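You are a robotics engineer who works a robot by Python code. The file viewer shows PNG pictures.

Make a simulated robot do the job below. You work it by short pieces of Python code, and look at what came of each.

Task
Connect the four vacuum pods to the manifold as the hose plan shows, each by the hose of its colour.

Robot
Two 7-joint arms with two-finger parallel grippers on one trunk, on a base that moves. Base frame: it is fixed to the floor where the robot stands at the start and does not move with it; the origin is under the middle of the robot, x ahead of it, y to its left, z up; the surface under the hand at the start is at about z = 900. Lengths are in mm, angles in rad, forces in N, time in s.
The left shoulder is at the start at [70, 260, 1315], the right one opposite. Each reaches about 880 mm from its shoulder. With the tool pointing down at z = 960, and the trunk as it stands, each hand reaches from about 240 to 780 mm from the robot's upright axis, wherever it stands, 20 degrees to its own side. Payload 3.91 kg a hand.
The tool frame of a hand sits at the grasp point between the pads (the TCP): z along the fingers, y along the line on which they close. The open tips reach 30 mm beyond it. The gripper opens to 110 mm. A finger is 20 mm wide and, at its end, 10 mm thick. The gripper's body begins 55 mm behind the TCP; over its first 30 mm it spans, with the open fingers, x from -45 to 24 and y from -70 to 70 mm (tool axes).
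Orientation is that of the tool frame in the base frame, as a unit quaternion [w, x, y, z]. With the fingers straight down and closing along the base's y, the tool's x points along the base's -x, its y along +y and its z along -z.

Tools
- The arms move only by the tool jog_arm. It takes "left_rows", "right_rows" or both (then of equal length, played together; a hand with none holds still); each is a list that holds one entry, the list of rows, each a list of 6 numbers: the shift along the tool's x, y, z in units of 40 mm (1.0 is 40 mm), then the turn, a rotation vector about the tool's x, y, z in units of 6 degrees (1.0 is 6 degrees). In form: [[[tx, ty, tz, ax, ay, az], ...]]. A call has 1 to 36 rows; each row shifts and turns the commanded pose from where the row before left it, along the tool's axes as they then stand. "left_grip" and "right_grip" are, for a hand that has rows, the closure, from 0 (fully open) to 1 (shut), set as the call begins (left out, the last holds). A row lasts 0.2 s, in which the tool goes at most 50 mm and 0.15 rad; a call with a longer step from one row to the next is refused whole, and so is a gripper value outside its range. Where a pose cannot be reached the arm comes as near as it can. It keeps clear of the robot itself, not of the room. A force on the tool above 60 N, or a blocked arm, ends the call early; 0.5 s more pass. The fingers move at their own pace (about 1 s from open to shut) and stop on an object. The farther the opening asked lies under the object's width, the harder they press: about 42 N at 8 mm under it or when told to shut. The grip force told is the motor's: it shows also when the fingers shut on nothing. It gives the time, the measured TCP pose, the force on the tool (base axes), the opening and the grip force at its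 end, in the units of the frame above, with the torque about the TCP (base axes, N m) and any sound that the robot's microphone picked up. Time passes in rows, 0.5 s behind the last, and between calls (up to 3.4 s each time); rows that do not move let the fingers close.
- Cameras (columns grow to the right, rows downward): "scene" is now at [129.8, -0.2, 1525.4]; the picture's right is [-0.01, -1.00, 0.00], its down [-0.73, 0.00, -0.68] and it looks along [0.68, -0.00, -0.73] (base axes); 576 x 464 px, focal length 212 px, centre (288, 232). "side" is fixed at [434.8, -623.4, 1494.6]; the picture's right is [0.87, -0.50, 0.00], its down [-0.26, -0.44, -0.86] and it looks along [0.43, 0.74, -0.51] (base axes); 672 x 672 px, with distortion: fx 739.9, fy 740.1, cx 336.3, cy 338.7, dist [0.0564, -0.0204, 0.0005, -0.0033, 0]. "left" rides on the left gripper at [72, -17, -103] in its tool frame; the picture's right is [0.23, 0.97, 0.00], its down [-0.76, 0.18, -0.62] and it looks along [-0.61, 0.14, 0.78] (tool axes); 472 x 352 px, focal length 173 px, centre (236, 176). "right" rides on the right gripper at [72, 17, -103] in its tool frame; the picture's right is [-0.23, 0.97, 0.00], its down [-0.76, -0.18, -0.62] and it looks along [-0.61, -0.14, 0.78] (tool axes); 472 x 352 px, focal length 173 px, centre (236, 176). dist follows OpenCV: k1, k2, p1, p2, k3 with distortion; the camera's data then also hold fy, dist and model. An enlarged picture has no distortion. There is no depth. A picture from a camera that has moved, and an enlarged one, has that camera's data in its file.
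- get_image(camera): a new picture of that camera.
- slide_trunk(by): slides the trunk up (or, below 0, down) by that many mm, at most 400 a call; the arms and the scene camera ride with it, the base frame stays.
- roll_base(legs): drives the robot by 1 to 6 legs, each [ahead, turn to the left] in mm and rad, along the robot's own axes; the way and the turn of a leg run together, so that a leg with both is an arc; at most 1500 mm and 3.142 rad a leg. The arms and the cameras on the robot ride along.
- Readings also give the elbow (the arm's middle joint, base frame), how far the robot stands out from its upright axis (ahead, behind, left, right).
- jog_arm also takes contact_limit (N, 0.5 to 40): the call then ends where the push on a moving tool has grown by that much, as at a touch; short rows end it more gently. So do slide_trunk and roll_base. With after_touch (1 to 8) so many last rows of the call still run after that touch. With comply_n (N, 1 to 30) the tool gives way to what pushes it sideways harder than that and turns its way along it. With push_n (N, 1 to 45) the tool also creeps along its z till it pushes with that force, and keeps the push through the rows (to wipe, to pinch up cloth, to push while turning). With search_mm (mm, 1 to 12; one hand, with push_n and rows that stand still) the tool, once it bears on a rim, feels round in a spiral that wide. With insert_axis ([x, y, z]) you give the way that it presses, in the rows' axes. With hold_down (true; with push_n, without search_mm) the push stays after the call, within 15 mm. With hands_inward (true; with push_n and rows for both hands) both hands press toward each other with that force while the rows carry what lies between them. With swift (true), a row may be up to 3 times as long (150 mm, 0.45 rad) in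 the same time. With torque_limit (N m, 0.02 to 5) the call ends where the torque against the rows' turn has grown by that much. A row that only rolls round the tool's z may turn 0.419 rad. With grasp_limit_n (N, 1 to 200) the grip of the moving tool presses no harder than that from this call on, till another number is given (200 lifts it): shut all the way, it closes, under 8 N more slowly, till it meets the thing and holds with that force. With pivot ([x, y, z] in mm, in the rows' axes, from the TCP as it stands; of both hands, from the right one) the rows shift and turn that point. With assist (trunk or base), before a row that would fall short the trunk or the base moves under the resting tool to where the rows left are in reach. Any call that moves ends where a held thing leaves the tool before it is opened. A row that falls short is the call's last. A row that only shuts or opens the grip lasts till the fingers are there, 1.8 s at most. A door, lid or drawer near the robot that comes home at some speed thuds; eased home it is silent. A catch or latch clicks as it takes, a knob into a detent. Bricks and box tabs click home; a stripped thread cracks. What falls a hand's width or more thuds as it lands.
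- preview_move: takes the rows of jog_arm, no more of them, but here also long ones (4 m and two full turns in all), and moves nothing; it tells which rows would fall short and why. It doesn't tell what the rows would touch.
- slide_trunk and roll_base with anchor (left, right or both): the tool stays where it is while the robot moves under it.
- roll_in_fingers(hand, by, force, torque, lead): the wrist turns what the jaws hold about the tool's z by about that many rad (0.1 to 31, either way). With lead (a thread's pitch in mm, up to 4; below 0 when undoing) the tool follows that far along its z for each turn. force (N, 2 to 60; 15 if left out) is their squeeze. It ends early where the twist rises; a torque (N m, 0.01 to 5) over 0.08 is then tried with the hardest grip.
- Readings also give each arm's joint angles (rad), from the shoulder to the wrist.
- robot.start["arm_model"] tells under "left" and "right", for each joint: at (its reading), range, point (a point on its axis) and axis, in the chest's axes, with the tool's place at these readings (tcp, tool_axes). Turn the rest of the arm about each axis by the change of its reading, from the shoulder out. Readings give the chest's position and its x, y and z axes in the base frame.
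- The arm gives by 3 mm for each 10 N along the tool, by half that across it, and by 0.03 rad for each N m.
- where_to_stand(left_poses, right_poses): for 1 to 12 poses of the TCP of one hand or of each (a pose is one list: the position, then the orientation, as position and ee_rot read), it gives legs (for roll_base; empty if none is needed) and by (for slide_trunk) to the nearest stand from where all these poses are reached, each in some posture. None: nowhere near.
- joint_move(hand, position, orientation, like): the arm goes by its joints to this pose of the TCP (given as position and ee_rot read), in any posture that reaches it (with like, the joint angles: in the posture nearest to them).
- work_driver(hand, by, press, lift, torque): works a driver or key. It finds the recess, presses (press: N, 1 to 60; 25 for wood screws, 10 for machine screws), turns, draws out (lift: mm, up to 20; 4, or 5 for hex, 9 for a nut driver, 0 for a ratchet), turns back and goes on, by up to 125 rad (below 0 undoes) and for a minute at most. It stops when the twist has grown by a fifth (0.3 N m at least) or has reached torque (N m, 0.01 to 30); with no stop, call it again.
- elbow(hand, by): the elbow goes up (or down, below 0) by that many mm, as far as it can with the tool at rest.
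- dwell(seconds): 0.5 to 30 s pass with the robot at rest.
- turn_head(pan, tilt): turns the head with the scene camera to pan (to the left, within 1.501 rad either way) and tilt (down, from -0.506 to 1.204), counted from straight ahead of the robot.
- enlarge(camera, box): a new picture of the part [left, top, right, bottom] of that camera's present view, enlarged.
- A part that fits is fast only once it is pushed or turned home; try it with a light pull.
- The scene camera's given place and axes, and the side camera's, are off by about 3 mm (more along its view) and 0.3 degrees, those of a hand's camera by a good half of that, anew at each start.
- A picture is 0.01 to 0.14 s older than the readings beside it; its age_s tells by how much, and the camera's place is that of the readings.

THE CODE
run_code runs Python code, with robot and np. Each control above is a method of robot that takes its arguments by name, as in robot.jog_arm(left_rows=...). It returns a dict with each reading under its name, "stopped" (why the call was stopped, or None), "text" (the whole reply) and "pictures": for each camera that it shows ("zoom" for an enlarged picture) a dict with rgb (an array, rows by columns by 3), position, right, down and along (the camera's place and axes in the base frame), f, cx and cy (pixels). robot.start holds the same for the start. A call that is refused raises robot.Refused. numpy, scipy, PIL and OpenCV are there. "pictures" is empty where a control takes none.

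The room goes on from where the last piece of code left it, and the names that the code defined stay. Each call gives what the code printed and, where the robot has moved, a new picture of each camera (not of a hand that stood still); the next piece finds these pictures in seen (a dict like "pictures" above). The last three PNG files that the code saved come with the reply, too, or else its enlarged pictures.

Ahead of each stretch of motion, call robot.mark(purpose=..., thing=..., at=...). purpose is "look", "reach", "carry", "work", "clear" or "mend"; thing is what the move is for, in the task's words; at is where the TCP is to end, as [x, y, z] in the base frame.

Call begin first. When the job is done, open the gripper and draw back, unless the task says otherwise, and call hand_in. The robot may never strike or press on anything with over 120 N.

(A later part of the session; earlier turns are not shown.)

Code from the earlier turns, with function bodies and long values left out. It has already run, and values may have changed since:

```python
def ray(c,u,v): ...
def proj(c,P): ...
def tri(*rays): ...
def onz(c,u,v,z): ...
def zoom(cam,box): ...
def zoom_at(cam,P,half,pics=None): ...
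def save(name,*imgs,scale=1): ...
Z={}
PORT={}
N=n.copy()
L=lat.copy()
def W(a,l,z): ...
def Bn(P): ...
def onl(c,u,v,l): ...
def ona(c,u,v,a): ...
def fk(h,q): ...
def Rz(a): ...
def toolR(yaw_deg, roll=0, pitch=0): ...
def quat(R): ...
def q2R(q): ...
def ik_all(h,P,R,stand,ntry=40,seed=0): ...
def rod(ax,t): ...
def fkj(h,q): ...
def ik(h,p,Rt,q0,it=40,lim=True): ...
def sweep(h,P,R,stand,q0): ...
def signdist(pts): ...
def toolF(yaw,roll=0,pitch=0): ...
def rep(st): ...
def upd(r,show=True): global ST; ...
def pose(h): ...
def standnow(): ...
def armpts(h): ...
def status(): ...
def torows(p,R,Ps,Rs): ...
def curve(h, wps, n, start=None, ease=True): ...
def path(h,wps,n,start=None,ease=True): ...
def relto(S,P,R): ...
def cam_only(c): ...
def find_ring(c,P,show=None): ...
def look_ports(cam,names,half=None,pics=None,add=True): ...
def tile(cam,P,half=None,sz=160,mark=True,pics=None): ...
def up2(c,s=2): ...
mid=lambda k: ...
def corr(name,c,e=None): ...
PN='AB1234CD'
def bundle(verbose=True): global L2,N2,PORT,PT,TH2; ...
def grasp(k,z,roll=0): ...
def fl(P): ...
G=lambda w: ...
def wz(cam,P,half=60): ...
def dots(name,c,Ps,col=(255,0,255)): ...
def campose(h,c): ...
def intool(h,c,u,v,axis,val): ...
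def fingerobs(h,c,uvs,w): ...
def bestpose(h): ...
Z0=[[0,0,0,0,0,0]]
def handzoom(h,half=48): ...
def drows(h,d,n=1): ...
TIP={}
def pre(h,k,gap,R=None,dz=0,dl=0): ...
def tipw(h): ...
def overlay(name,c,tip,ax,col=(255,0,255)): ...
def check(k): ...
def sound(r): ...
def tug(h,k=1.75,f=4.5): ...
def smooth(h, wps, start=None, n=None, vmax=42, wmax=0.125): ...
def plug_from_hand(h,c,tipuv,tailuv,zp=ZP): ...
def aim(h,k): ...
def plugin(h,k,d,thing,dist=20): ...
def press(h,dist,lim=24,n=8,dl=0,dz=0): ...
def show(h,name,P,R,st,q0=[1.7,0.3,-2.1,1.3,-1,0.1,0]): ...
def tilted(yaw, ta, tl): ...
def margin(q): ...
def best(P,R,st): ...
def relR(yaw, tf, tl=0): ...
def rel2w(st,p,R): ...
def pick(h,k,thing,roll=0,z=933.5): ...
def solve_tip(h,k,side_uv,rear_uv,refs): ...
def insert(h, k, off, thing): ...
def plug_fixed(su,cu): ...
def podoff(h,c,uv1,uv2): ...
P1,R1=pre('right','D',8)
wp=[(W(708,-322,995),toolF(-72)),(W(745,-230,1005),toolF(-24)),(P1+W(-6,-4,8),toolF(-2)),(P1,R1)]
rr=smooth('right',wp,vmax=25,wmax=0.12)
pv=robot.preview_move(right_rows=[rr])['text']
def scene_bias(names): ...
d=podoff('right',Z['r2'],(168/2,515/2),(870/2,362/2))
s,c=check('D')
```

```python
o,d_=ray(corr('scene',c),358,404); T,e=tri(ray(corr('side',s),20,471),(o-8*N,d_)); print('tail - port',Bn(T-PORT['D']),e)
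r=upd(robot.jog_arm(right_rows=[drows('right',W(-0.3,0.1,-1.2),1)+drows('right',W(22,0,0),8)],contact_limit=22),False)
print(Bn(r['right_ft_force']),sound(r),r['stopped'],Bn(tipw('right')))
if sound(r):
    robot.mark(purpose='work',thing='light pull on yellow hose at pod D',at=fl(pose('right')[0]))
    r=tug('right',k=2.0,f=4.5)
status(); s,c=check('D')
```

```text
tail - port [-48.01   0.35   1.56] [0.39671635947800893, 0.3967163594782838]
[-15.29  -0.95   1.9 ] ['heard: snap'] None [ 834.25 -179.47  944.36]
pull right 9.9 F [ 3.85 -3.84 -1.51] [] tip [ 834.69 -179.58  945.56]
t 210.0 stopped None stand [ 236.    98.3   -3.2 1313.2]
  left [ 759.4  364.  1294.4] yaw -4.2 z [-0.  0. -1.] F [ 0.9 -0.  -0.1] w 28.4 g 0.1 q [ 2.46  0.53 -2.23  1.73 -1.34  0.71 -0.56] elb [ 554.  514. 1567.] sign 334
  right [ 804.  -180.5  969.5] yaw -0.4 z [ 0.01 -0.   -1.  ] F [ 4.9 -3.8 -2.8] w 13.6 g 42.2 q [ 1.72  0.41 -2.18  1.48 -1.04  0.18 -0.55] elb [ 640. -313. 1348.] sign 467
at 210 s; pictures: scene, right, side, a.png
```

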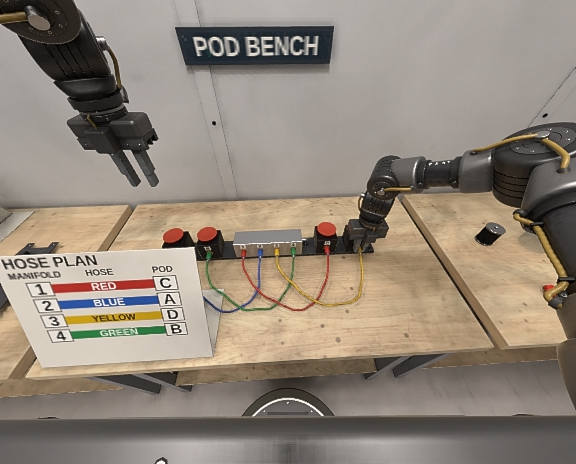

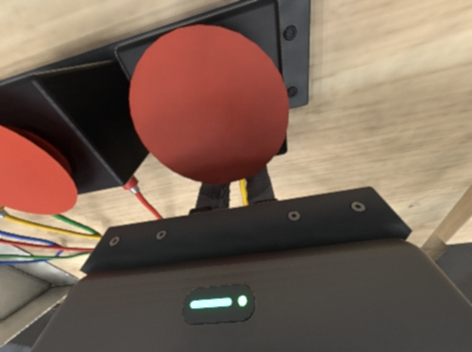

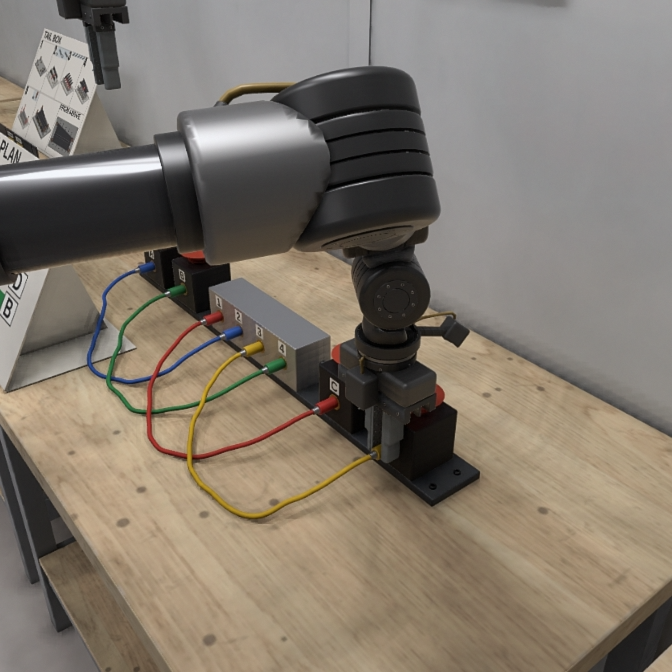

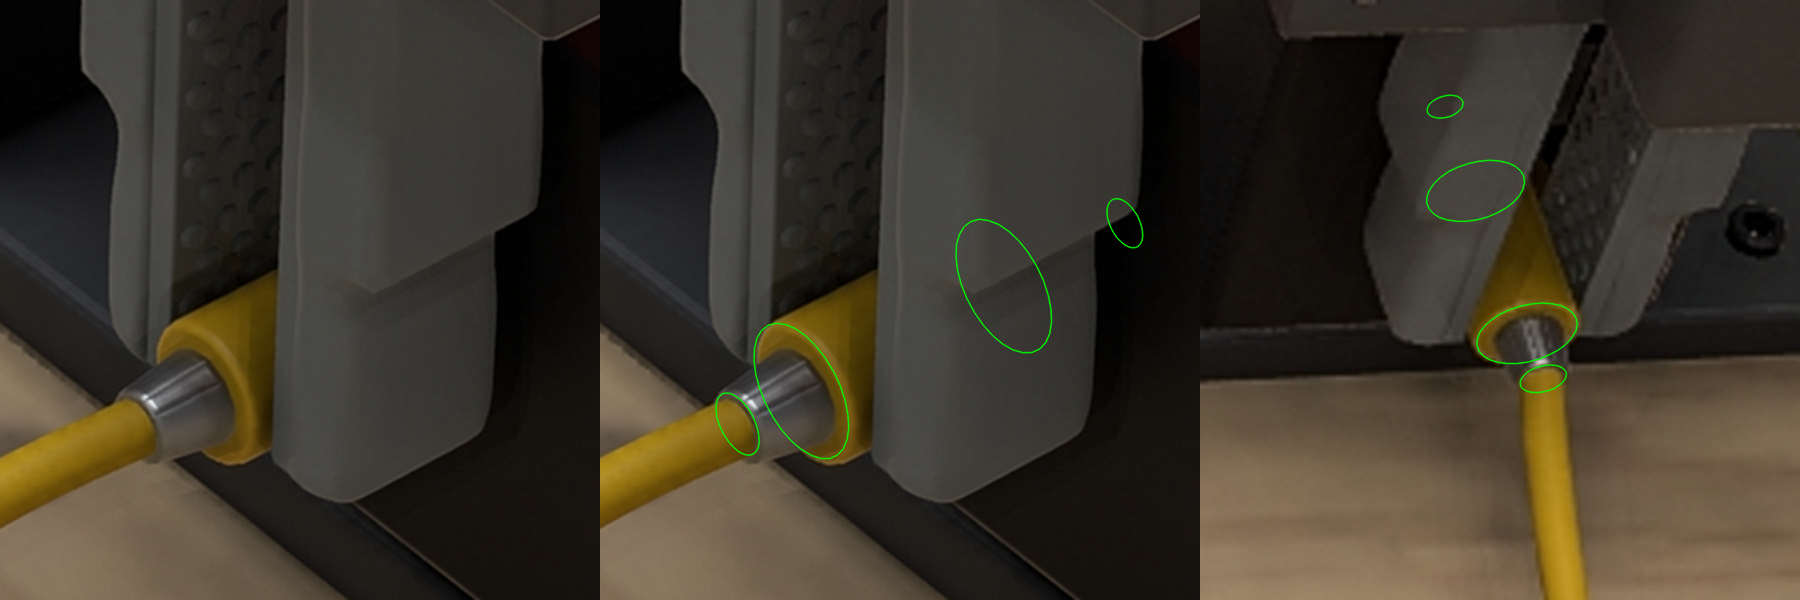

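```python
p0,R0_=bestpose('right')
wp=[(W(794,-180,1050),toolF(0)),(W(740,-205,1230),toolF(0))]
rr=Z0*3+smooth('right',wp,(p0-2*N,R0_),vmax=35)
pv=robot.preview_move(right_rows=[rr])['text']; print(pv)
robot.mark(purpose='clear',thing='yellow hose',at=fl(wp[-1][0]))
r=upd(robot.jog_arm(right_rows=[rr],left_rows=[Z0*len(rr)],right_grip=0,left_grip=0)); print(sound(r))
ts=[]
for k in PN:
    s=tile('side',PORT[k]-N*14,sz=336); ts.append(overlay('side',s,PORT[k]+16*N,N,(0,255,255)))
save('a.png',np.vstack([np.hstack(ts[:4]),np.hstack(ts[4:])]))
save('b.png',zoom('scene',[150,200,390,393])['rgb'],zoom('scene',[0,230,230,415])['rgb'],scale=1.5)
```

```text
every row is in reach
t 214.8 stopped None stand [ 235.6   97.8   -3.2 1314. ]
  left [ 758.3  364.2 1294.5] yaw -4.2 z [-0.  0. -1.] F [ 0.9 -0.6  0.4] w 110.1 g 0.0 q [ 2.46  0.54 -2.23  1.73 -1.34  0.71 -0.56] elb [ 554.  514. 1567.] sign 334
  right [ 738.4 -207.4 1231. ] yaw 0.2 z [-0.01  0.01 -1.  ] F [0.  0.  0.3] w 110.2 g 0.1 q [ 2.32  0.54 -2.19  1.78 -1.26  0.58 -0.5 ] elb [ 539. -354. 1530.] sign 549
[]
at 215 s; pictures: scene, right, left, side, a.png, b.png
```

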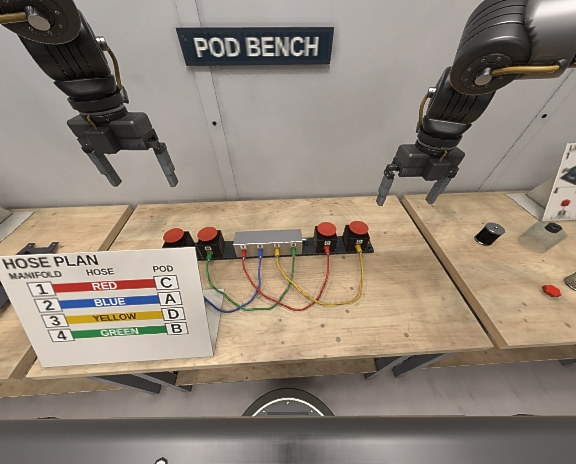

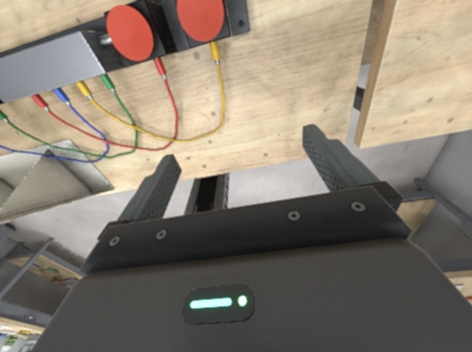

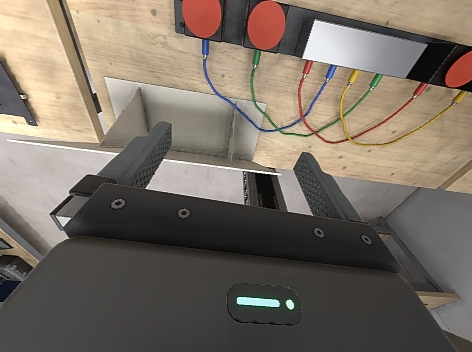

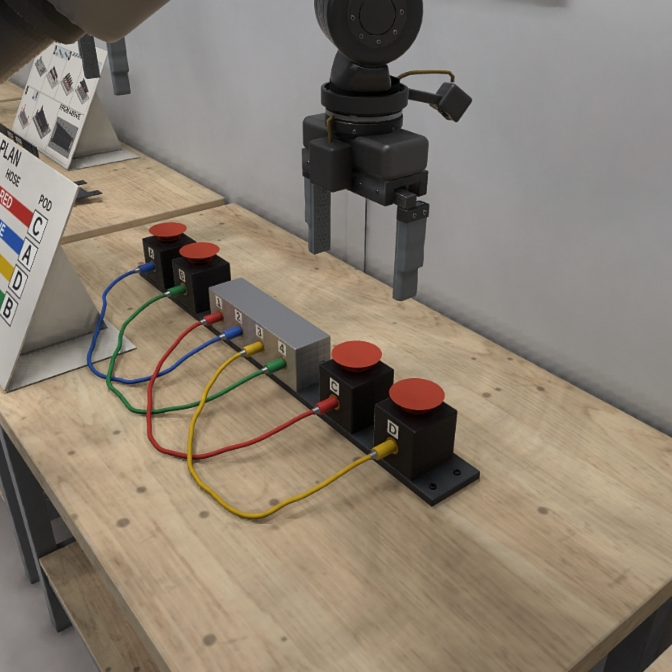

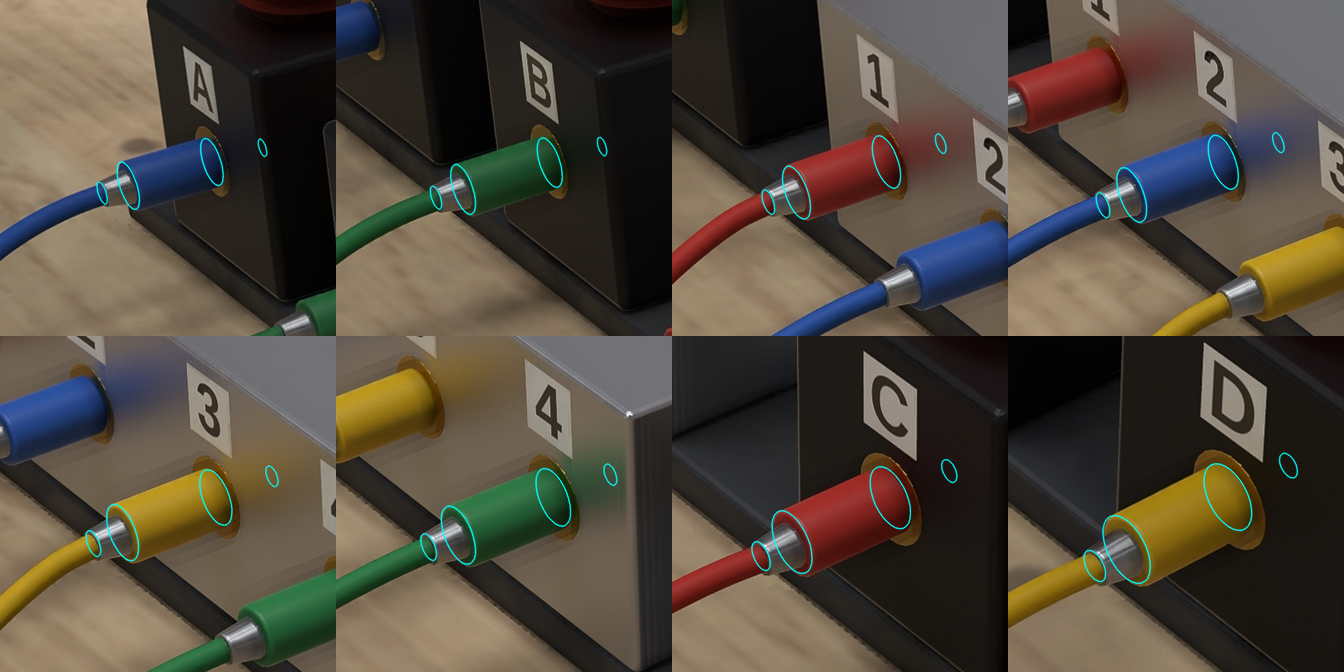

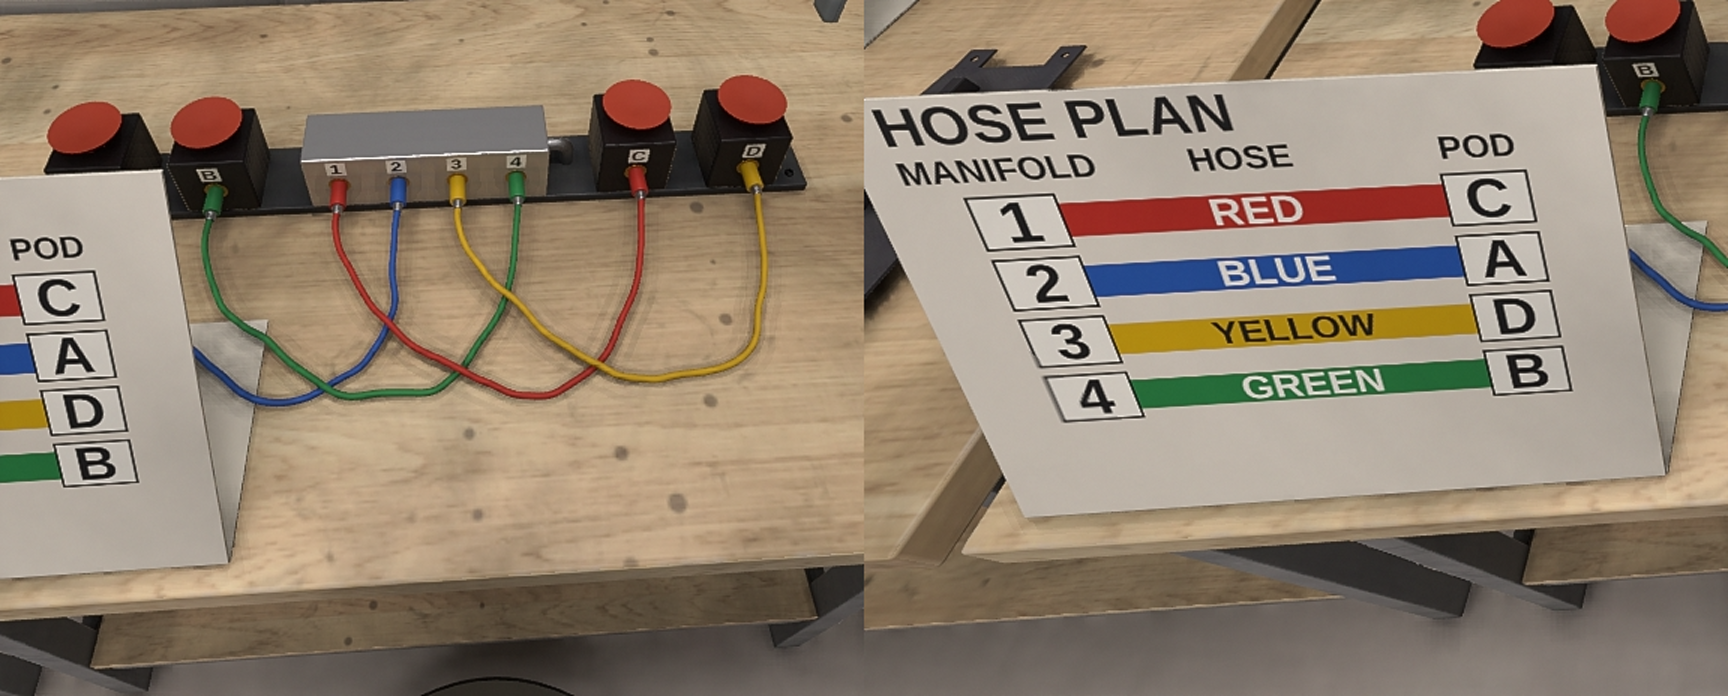

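Request:
hand_in()

```text
Handed in.
```

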